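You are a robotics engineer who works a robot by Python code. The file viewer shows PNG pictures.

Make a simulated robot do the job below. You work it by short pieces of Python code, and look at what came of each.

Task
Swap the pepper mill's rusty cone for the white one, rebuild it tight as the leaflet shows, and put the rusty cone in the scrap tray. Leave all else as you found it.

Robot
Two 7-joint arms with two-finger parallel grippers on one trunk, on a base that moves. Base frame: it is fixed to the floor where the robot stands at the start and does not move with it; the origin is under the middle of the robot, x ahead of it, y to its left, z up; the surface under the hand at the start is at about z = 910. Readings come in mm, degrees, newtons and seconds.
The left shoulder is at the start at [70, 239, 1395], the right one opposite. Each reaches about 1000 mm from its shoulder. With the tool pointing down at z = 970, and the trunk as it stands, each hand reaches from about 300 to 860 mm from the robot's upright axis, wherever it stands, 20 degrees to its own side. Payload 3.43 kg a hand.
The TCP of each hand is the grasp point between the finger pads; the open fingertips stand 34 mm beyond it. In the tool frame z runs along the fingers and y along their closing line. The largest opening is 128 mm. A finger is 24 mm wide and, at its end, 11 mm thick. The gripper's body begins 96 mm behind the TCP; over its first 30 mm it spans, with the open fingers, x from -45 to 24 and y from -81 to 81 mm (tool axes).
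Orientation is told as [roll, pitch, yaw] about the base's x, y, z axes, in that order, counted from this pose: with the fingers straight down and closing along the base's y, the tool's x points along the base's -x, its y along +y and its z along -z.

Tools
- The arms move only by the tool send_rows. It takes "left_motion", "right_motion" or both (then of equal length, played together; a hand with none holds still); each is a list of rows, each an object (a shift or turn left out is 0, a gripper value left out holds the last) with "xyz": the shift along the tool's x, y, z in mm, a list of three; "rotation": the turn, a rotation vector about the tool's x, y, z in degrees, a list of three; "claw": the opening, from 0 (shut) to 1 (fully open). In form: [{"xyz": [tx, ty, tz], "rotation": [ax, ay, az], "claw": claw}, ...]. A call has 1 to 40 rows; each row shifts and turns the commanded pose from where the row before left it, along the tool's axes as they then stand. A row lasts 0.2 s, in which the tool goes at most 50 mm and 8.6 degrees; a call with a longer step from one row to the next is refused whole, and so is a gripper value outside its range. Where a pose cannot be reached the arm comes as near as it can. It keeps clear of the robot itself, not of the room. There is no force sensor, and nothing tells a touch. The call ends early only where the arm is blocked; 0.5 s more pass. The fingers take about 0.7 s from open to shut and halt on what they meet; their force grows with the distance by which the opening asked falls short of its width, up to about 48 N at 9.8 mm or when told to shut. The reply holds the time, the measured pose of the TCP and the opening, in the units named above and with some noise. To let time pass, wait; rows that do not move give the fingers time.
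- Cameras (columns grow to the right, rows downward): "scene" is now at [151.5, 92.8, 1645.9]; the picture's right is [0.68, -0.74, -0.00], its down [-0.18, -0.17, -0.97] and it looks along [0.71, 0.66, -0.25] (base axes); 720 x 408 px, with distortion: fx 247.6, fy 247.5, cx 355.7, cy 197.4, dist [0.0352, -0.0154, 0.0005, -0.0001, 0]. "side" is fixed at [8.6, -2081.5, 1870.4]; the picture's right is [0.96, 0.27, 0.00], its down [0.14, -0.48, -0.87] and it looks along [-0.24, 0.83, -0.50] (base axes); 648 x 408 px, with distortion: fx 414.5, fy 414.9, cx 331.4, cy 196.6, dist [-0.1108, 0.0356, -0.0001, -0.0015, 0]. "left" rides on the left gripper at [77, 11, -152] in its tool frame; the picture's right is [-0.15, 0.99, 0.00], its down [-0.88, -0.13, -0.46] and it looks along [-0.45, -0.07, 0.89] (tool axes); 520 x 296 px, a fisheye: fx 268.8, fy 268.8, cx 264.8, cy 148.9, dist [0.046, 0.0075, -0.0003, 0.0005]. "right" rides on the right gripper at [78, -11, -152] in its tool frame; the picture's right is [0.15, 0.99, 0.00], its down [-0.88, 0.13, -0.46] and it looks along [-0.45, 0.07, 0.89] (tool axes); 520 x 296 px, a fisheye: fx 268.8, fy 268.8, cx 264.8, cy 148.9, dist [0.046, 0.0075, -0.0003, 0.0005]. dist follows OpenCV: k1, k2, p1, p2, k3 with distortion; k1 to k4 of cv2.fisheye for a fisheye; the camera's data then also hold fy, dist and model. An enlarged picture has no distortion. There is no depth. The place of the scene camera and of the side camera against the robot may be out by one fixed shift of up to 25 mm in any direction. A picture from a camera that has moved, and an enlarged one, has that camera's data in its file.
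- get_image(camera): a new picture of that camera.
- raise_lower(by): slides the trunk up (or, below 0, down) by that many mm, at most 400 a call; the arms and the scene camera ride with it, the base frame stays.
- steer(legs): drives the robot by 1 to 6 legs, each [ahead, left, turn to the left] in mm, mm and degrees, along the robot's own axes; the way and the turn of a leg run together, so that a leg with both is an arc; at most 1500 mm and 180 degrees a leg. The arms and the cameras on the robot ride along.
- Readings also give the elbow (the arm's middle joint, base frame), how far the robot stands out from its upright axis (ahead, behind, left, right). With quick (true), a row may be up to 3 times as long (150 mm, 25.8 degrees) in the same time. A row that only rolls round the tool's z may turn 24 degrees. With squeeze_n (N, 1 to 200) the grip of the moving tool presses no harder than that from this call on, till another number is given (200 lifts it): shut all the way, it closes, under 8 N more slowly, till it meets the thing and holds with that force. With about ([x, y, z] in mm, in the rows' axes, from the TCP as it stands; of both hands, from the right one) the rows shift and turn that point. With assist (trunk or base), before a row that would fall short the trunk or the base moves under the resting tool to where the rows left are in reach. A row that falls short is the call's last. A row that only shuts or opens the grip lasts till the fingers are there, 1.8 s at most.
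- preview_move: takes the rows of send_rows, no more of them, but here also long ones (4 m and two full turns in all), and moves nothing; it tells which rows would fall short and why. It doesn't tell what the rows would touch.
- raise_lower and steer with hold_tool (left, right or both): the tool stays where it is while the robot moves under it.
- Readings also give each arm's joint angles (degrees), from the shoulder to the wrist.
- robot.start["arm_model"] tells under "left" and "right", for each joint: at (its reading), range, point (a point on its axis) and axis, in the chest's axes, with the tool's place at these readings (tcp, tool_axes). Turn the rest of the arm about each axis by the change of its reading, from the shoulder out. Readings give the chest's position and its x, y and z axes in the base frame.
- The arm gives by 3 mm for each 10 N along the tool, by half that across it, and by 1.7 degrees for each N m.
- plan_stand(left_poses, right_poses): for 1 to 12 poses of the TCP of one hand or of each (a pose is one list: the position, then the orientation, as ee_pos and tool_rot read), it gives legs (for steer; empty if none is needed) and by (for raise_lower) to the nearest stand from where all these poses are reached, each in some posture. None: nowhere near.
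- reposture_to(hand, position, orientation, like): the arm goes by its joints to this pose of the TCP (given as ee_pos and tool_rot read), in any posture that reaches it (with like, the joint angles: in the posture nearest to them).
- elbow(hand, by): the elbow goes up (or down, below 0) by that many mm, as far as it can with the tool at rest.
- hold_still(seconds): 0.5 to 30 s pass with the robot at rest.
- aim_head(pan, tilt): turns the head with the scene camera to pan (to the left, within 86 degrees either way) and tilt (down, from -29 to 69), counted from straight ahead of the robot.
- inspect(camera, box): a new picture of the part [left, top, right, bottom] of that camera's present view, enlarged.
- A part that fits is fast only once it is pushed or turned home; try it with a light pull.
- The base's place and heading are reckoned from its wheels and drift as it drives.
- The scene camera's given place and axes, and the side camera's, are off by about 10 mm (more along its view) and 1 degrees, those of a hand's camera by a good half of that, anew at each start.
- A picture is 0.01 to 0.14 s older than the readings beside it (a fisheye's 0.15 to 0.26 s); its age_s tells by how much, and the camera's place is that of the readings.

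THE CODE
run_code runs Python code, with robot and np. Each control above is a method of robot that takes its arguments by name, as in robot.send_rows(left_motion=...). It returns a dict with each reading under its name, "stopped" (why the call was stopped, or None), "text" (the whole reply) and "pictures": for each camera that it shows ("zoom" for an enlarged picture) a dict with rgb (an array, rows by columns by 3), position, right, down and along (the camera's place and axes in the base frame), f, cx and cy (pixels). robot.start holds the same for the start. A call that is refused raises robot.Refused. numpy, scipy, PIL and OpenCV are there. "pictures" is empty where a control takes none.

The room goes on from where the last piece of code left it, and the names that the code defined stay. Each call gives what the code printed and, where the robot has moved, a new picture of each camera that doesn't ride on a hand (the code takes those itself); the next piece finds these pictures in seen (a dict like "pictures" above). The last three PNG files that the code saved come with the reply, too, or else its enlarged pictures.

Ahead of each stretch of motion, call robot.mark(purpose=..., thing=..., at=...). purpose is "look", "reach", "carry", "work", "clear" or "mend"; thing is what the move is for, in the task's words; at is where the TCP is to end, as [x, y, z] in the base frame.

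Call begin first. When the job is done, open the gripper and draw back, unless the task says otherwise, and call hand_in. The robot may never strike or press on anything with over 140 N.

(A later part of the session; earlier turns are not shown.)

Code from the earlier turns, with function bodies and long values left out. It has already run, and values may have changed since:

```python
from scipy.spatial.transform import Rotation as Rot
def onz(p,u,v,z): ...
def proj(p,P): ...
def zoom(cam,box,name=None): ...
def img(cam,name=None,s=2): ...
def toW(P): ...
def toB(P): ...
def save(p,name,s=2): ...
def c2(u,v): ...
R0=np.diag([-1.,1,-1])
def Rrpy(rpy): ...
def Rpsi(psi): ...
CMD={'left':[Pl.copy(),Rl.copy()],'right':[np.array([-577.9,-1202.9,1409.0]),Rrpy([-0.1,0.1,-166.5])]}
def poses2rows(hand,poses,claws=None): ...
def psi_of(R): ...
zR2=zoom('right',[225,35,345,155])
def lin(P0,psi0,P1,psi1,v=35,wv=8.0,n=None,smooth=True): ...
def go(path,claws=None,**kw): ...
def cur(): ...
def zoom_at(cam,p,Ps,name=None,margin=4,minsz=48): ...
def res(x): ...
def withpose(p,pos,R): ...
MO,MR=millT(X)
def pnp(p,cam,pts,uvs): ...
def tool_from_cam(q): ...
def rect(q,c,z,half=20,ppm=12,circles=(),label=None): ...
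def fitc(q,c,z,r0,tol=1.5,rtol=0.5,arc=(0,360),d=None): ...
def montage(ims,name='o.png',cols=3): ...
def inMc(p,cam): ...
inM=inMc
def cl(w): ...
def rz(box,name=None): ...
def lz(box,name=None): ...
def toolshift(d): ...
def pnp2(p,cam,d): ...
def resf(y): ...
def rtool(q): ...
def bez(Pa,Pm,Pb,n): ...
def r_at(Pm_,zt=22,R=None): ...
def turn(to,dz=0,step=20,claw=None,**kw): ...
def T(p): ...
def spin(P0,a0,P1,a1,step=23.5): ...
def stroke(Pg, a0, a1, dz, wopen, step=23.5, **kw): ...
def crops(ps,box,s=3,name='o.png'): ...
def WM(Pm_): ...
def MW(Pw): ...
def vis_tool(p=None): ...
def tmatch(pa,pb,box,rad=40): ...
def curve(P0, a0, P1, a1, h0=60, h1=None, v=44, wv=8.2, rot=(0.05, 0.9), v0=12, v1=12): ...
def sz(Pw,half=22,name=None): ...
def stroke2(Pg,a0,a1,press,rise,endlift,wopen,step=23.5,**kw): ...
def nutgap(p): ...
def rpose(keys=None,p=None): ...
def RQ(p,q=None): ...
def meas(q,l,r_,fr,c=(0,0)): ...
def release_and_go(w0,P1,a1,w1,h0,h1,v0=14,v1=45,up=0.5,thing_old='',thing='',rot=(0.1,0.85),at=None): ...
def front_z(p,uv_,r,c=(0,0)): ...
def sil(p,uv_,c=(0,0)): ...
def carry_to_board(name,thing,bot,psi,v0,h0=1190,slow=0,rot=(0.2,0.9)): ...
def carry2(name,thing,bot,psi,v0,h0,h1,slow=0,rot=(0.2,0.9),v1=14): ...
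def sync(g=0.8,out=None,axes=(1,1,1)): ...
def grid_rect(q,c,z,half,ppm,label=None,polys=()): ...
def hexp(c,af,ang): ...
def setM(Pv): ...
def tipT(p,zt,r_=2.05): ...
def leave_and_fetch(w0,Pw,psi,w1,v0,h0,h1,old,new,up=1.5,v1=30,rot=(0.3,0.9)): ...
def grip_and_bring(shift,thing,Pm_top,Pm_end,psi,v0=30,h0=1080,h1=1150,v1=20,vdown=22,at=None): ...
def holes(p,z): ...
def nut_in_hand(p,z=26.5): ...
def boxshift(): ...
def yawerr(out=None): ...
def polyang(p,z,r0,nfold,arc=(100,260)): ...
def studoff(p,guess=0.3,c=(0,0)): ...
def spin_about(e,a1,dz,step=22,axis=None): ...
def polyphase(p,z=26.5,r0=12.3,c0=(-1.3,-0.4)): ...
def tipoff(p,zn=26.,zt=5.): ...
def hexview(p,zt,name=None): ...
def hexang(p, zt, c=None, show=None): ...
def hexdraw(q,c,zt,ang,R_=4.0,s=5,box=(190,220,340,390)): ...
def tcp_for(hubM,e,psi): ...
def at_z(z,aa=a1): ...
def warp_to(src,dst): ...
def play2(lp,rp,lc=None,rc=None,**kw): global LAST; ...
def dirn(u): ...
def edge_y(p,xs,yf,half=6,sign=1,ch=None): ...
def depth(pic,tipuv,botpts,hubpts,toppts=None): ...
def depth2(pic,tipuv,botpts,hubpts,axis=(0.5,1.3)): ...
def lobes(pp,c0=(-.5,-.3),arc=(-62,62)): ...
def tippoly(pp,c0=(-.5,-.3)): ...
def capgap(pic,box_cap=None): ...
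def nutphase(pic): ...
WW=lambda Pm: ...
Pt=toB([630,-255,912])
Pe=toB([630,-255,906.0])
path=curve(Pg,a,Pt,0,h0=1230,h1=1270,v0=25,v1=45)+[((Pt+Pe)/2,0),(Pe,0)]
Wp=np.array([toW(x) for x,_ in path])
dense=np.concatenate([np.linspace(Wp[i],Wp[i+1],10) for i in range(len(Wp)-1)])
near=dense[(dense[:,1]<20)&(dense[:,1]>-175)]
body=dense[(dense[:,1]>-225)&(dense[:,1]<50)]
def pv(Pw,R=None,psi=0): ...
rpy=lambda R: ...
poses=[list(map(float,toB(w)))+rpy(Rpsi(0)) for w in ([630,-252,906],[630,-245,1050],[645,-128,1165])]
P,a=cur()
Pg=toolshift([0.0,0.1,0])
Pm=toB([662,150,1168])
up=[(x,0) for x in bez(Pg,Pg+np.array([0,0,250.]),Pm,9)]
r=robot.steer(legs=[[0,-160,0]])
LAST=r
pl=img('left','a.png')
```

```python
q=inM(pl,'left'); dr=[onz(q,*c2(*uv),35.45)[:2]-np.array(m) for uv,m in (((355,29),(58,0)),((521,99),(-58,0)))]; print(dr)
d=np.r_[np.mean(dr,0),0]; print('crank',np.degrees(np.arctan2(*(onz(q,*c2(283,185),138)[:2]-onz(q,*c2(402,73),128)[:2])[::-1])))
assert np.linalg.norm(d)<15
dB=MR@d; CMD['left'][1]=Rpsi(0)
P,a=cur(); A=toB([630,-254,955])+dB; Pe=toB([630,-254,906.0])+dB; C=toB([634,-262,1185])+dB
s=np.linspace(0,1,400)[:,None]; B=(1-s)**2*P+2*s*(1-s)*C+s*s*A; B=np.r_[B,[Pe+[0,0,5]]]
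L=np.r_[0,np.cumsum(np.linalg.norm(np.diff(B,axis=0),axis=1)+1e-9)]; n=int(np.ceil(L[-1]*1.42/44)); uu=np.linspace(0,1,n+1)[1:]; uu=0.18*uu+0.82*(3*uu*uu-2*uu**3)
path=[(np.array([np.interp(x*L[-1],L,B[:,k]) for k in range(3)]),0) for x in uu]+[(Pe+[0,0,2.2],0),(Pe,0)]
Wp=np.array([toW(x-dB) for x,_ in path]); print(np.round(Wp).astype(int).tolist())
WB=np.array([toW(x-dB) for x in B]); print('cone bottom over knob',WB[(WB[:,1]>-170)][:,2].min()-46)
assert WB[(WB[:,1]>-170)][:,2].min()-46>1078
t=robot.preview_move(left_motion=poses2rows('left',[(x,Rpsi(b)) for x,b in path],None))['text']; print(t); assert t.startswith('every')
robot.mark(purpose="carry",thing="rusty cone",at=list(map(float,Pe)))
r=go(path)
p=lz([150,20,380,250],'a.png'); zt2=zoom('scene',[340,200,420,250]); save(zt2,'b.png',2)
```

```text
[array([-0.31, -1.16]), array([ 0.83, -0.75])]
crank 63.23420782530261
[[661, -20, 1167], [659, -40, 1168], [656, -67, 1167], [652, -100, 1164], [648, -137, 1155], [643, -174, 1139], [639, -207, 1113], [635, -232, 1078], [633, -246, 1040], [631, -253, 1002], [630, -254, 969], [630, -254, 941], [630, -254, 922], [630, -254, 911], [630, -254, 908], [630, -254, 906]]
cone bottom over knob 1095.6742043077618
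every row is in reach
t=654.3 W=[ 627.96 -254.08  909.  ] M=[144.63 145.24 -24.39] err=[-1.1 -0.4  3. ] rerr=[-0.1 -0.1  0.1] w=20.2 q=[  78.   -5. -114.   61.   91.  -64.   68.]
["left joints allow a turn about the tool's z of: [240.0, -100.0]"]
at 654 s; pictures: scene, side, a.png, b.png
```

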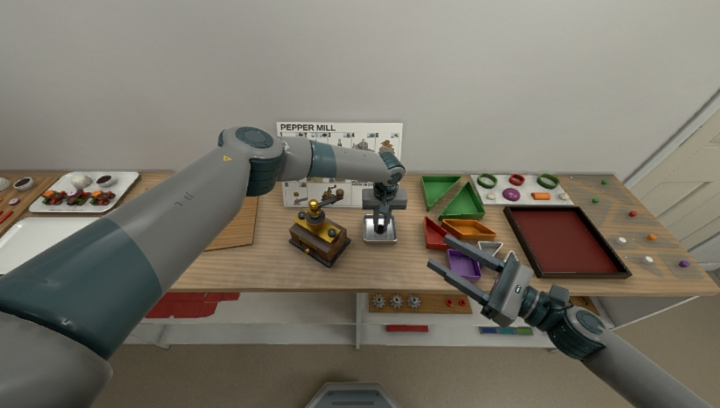

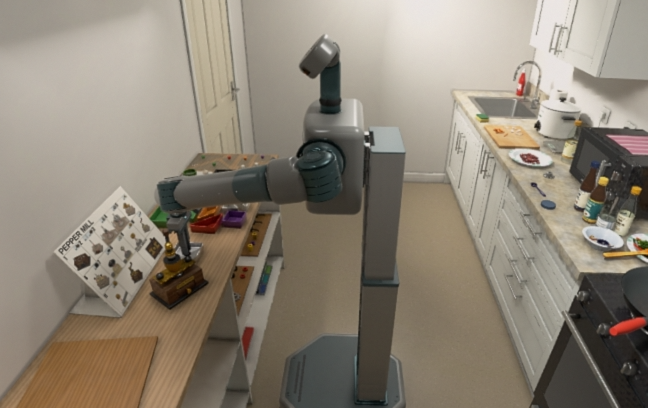

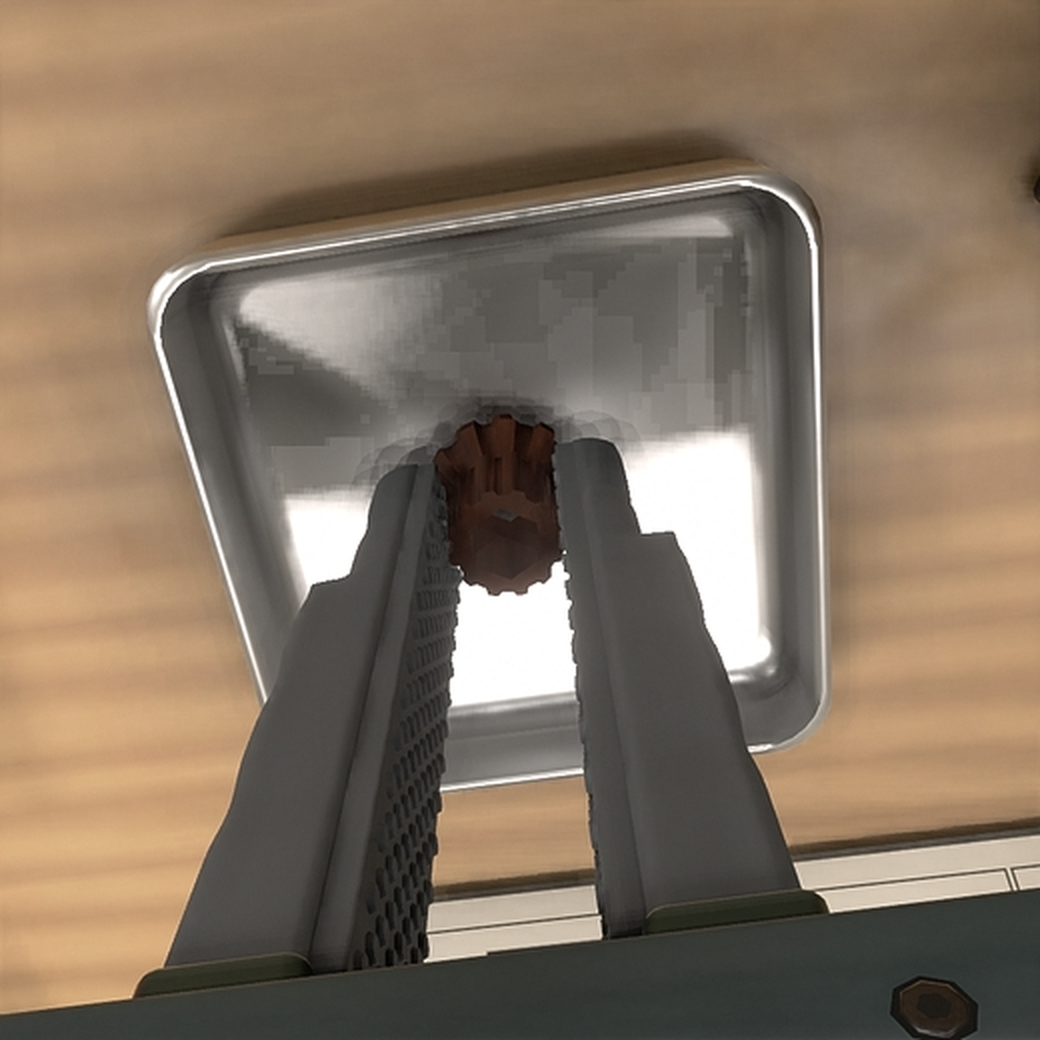

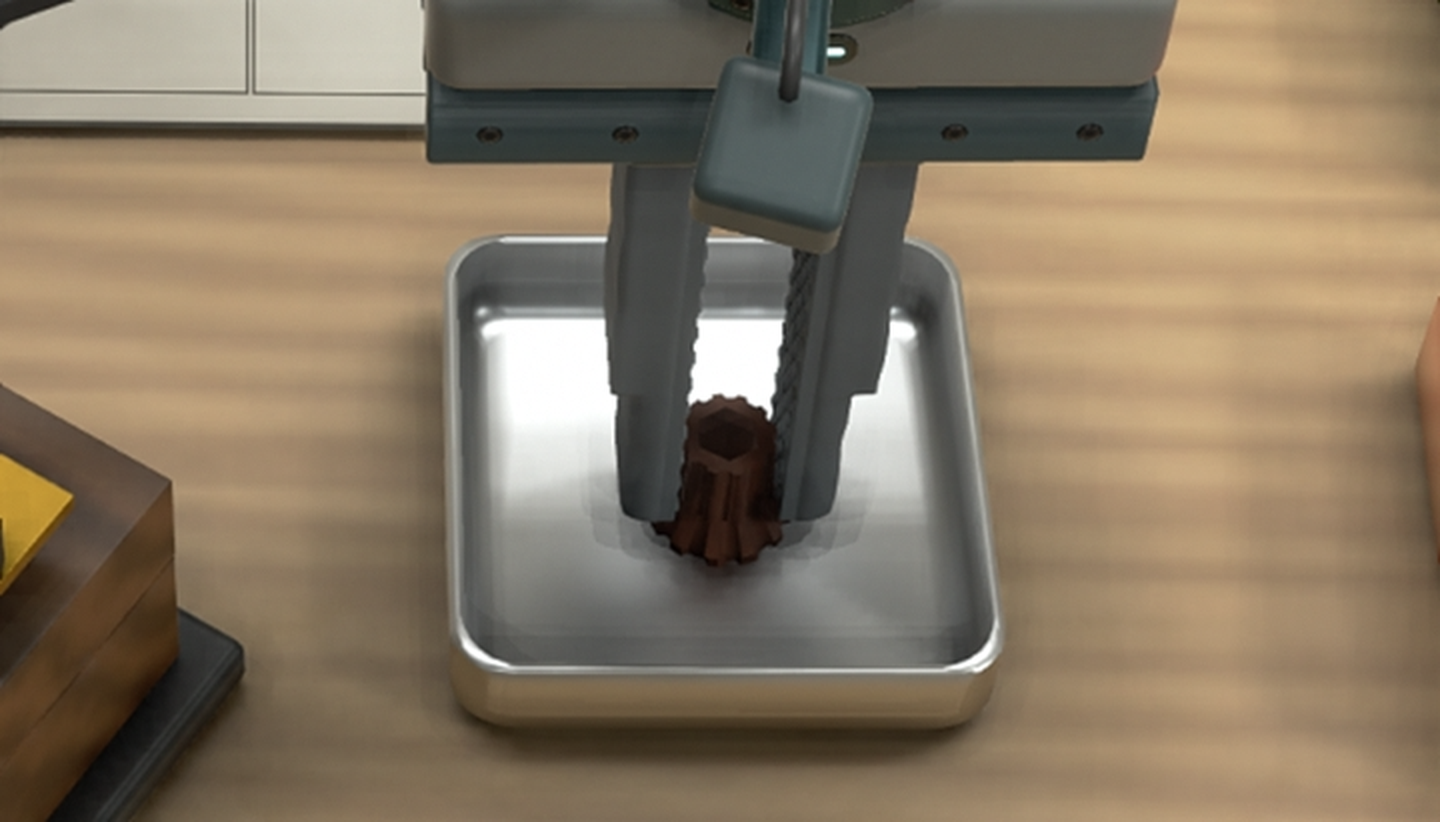

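```python
P,a=cur(); P=P+np.array([0,0,2.3]); Pend=toB([480,-150,1190])
A=P+np.array([0,0,50.]); C=np.r_[P[:2],1200]
s=np.linspace(0,1,400)[:,None]; B=np.r_[[P],(1-s)**2*A+2*s*(1-s)*C+s*s*Pend]
L=np.r_[0,np.cumsum(np.linalg.norm(np.diff(B,axis=0),axis=1)+1e-9)]; n=int(np.ceil(L[-1]*1.42/44)); uu=np.linspace(0,1,n+1)[1:]; uu=0.18*uu+0.82*(3*uu*uu-2*uu**3)
path=[(np.array([np.interp(x*L[-1],L,B[:,k]) for k in range(3)]),0) for x in uu]
print(np.round([toW(x) for x,_ in path]).astype(int).tolist())
t=robot.preview_move(left_motion=poses2rows('left',[(x,Rpsi(b)) for x,b in path],None))['text']; print(t); assert t.startswith('every')
robot.mark(purpose="clear",thing="rusty cone",at=list(map(float,Pend)))
r=go([(P,a)]+path,[cl(36)]+[None]*5+list(np.linspace(cl(40),cl(70),4))+[None]*(len(path)-9))
zf=zoom('scene',[275,170,425,275]); save(zf,'a.png',2)
full=img('right'); uu_=proj(inM(full,'right'),np.array([[0,0,45.]]))[0]; print(uu_)
save(full,'c.png')
pl=img('left','b.png')
```

```text
[[629, -254, 919], [629, -254, 939], [629, -254, 968], [628, -253, 1002], [624, -250, 1041], [616, -244, 1081], [602, -235, 1119], [581, -220, 1152], [555, -202, 1174], [528, -184, 1186], [506, -168, 1190], [489, -156, 1190], [480, -150, 1190]]
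every row is in reach
t=657.6 W=[ 478.69 -150.69 1192.4 ] M=[142.24 -36.33 259.01] err=[-1.31 -0.69  2.4 ] rerr=[ 0.2 -0.1  0. ] w=69.8 q=[ 107.   18. -104.  116.  101.  -76.   95.]
["left joints allow a turn about the tool's z of: [260.0, -80.0]"]
[219.19  85.26]
at 658 s; pictures: scene, side, a.png, c.png, b.png
```

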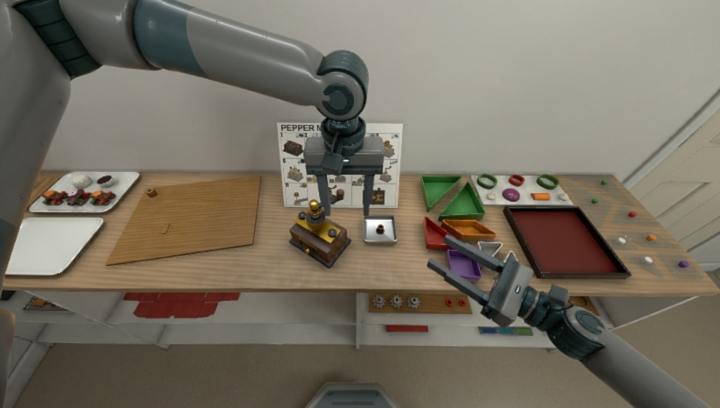

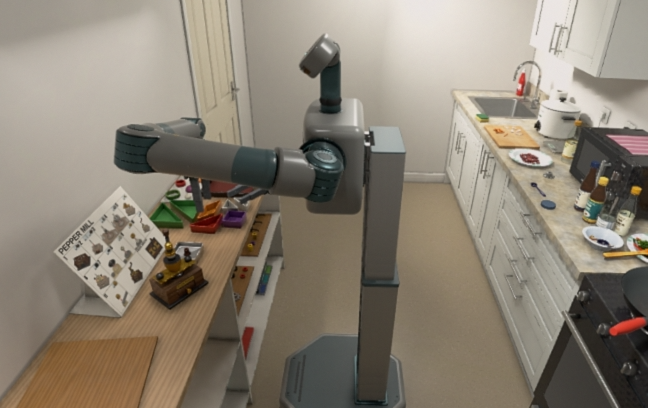

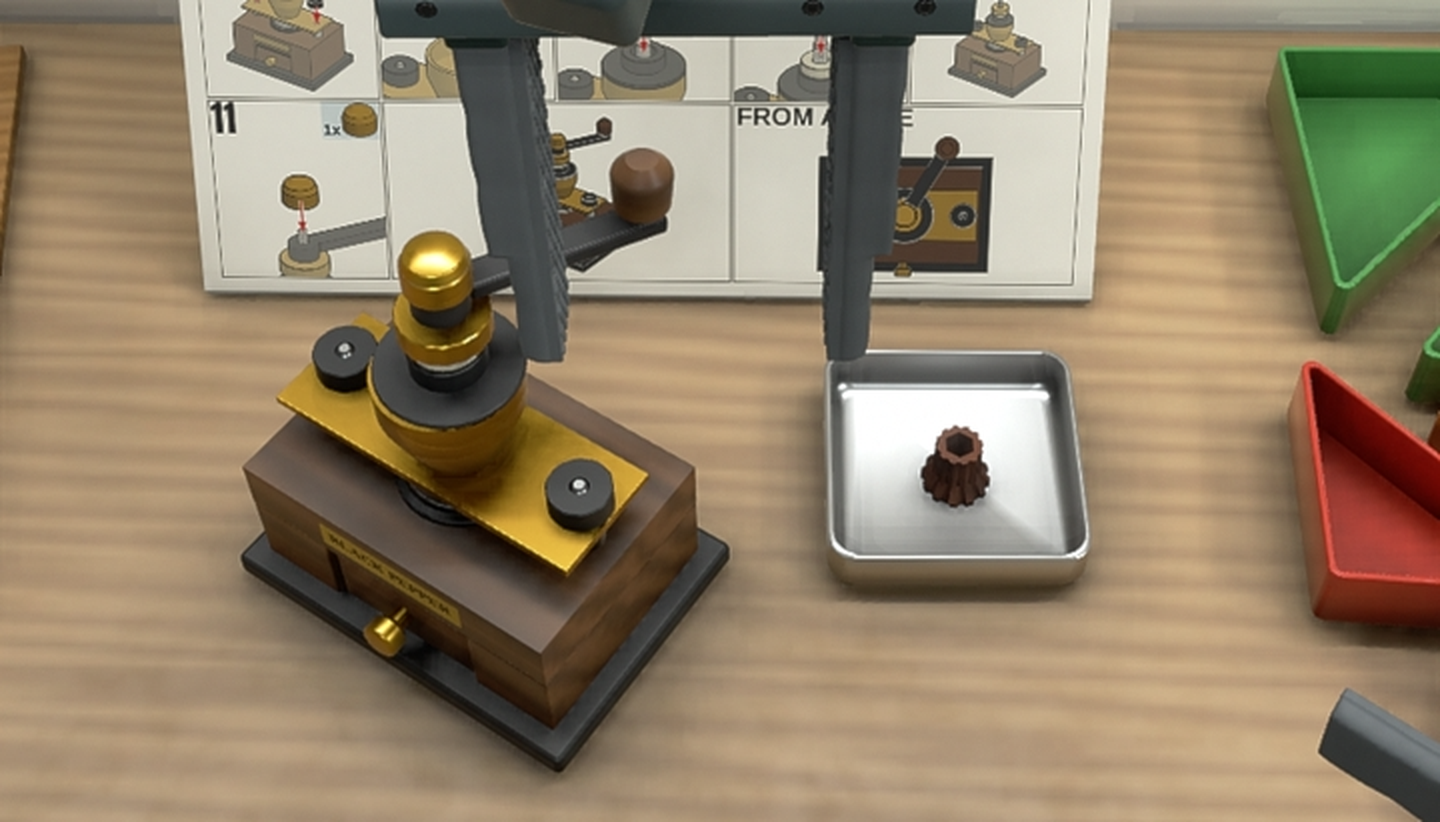

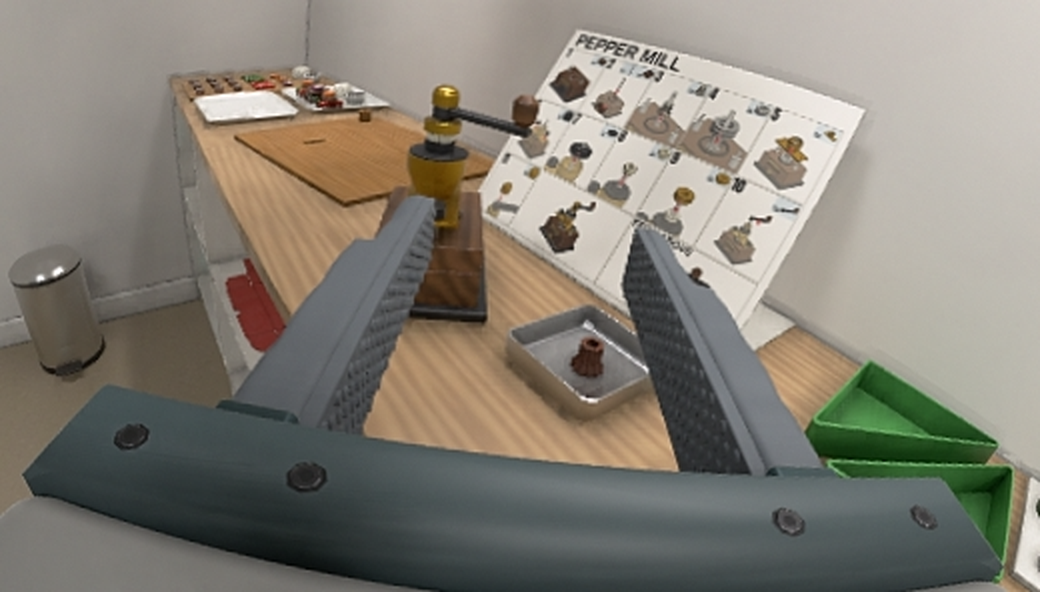

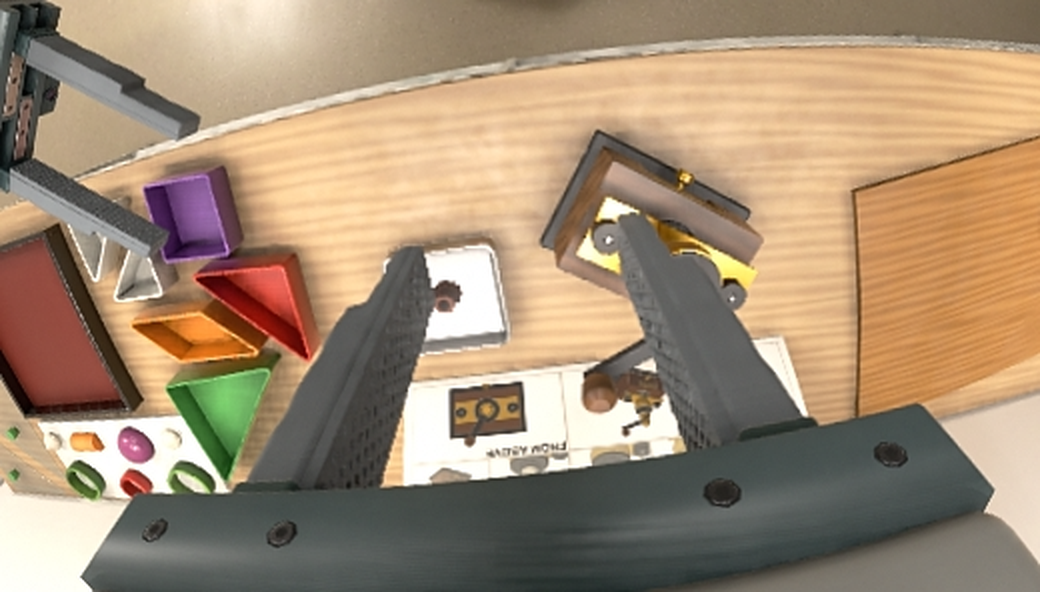

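```python
s0=robot.start['pictures']['side']; s1=img('side')
crops([s0,s1],(0,140,300,408),3,'a.png')
zm=rz([190,35,280,125]); crops([zR2,zm],(0,0,520,520),1,'b.png')
```

```text
at 658 s; pictures: a.png, b.png
```

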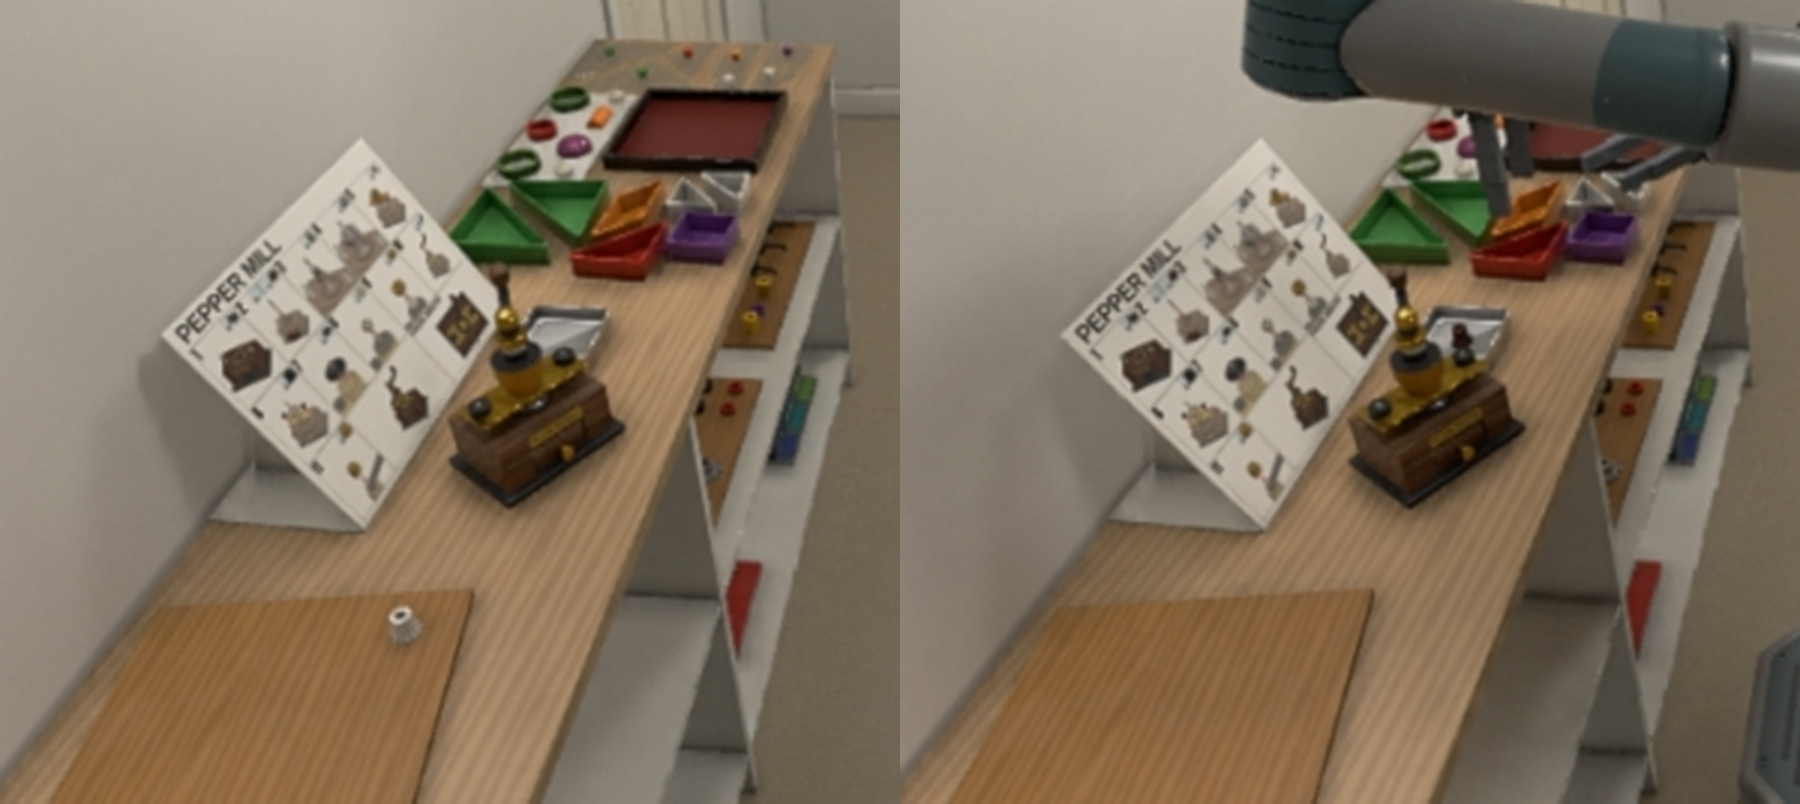

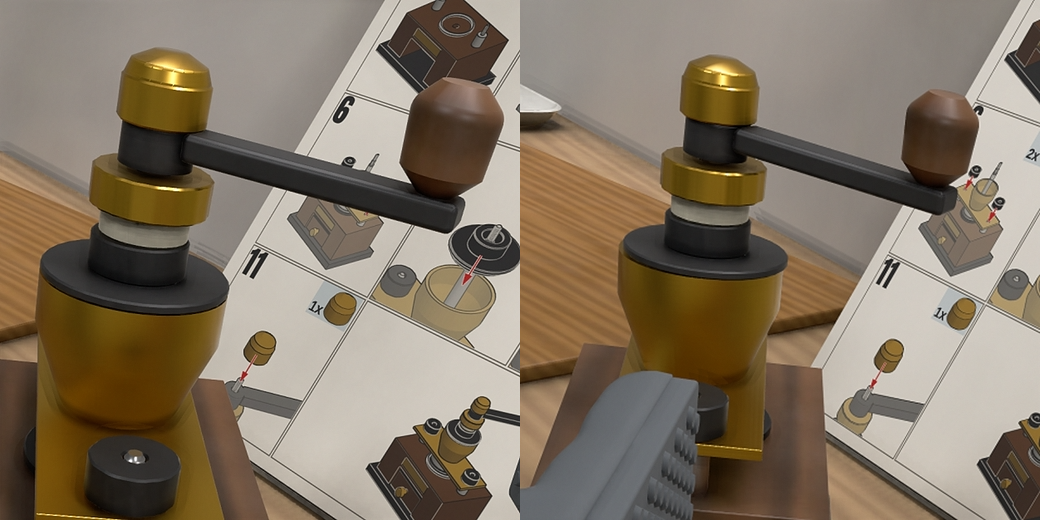

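Request:
hand_in()

```text
Handed in.
```

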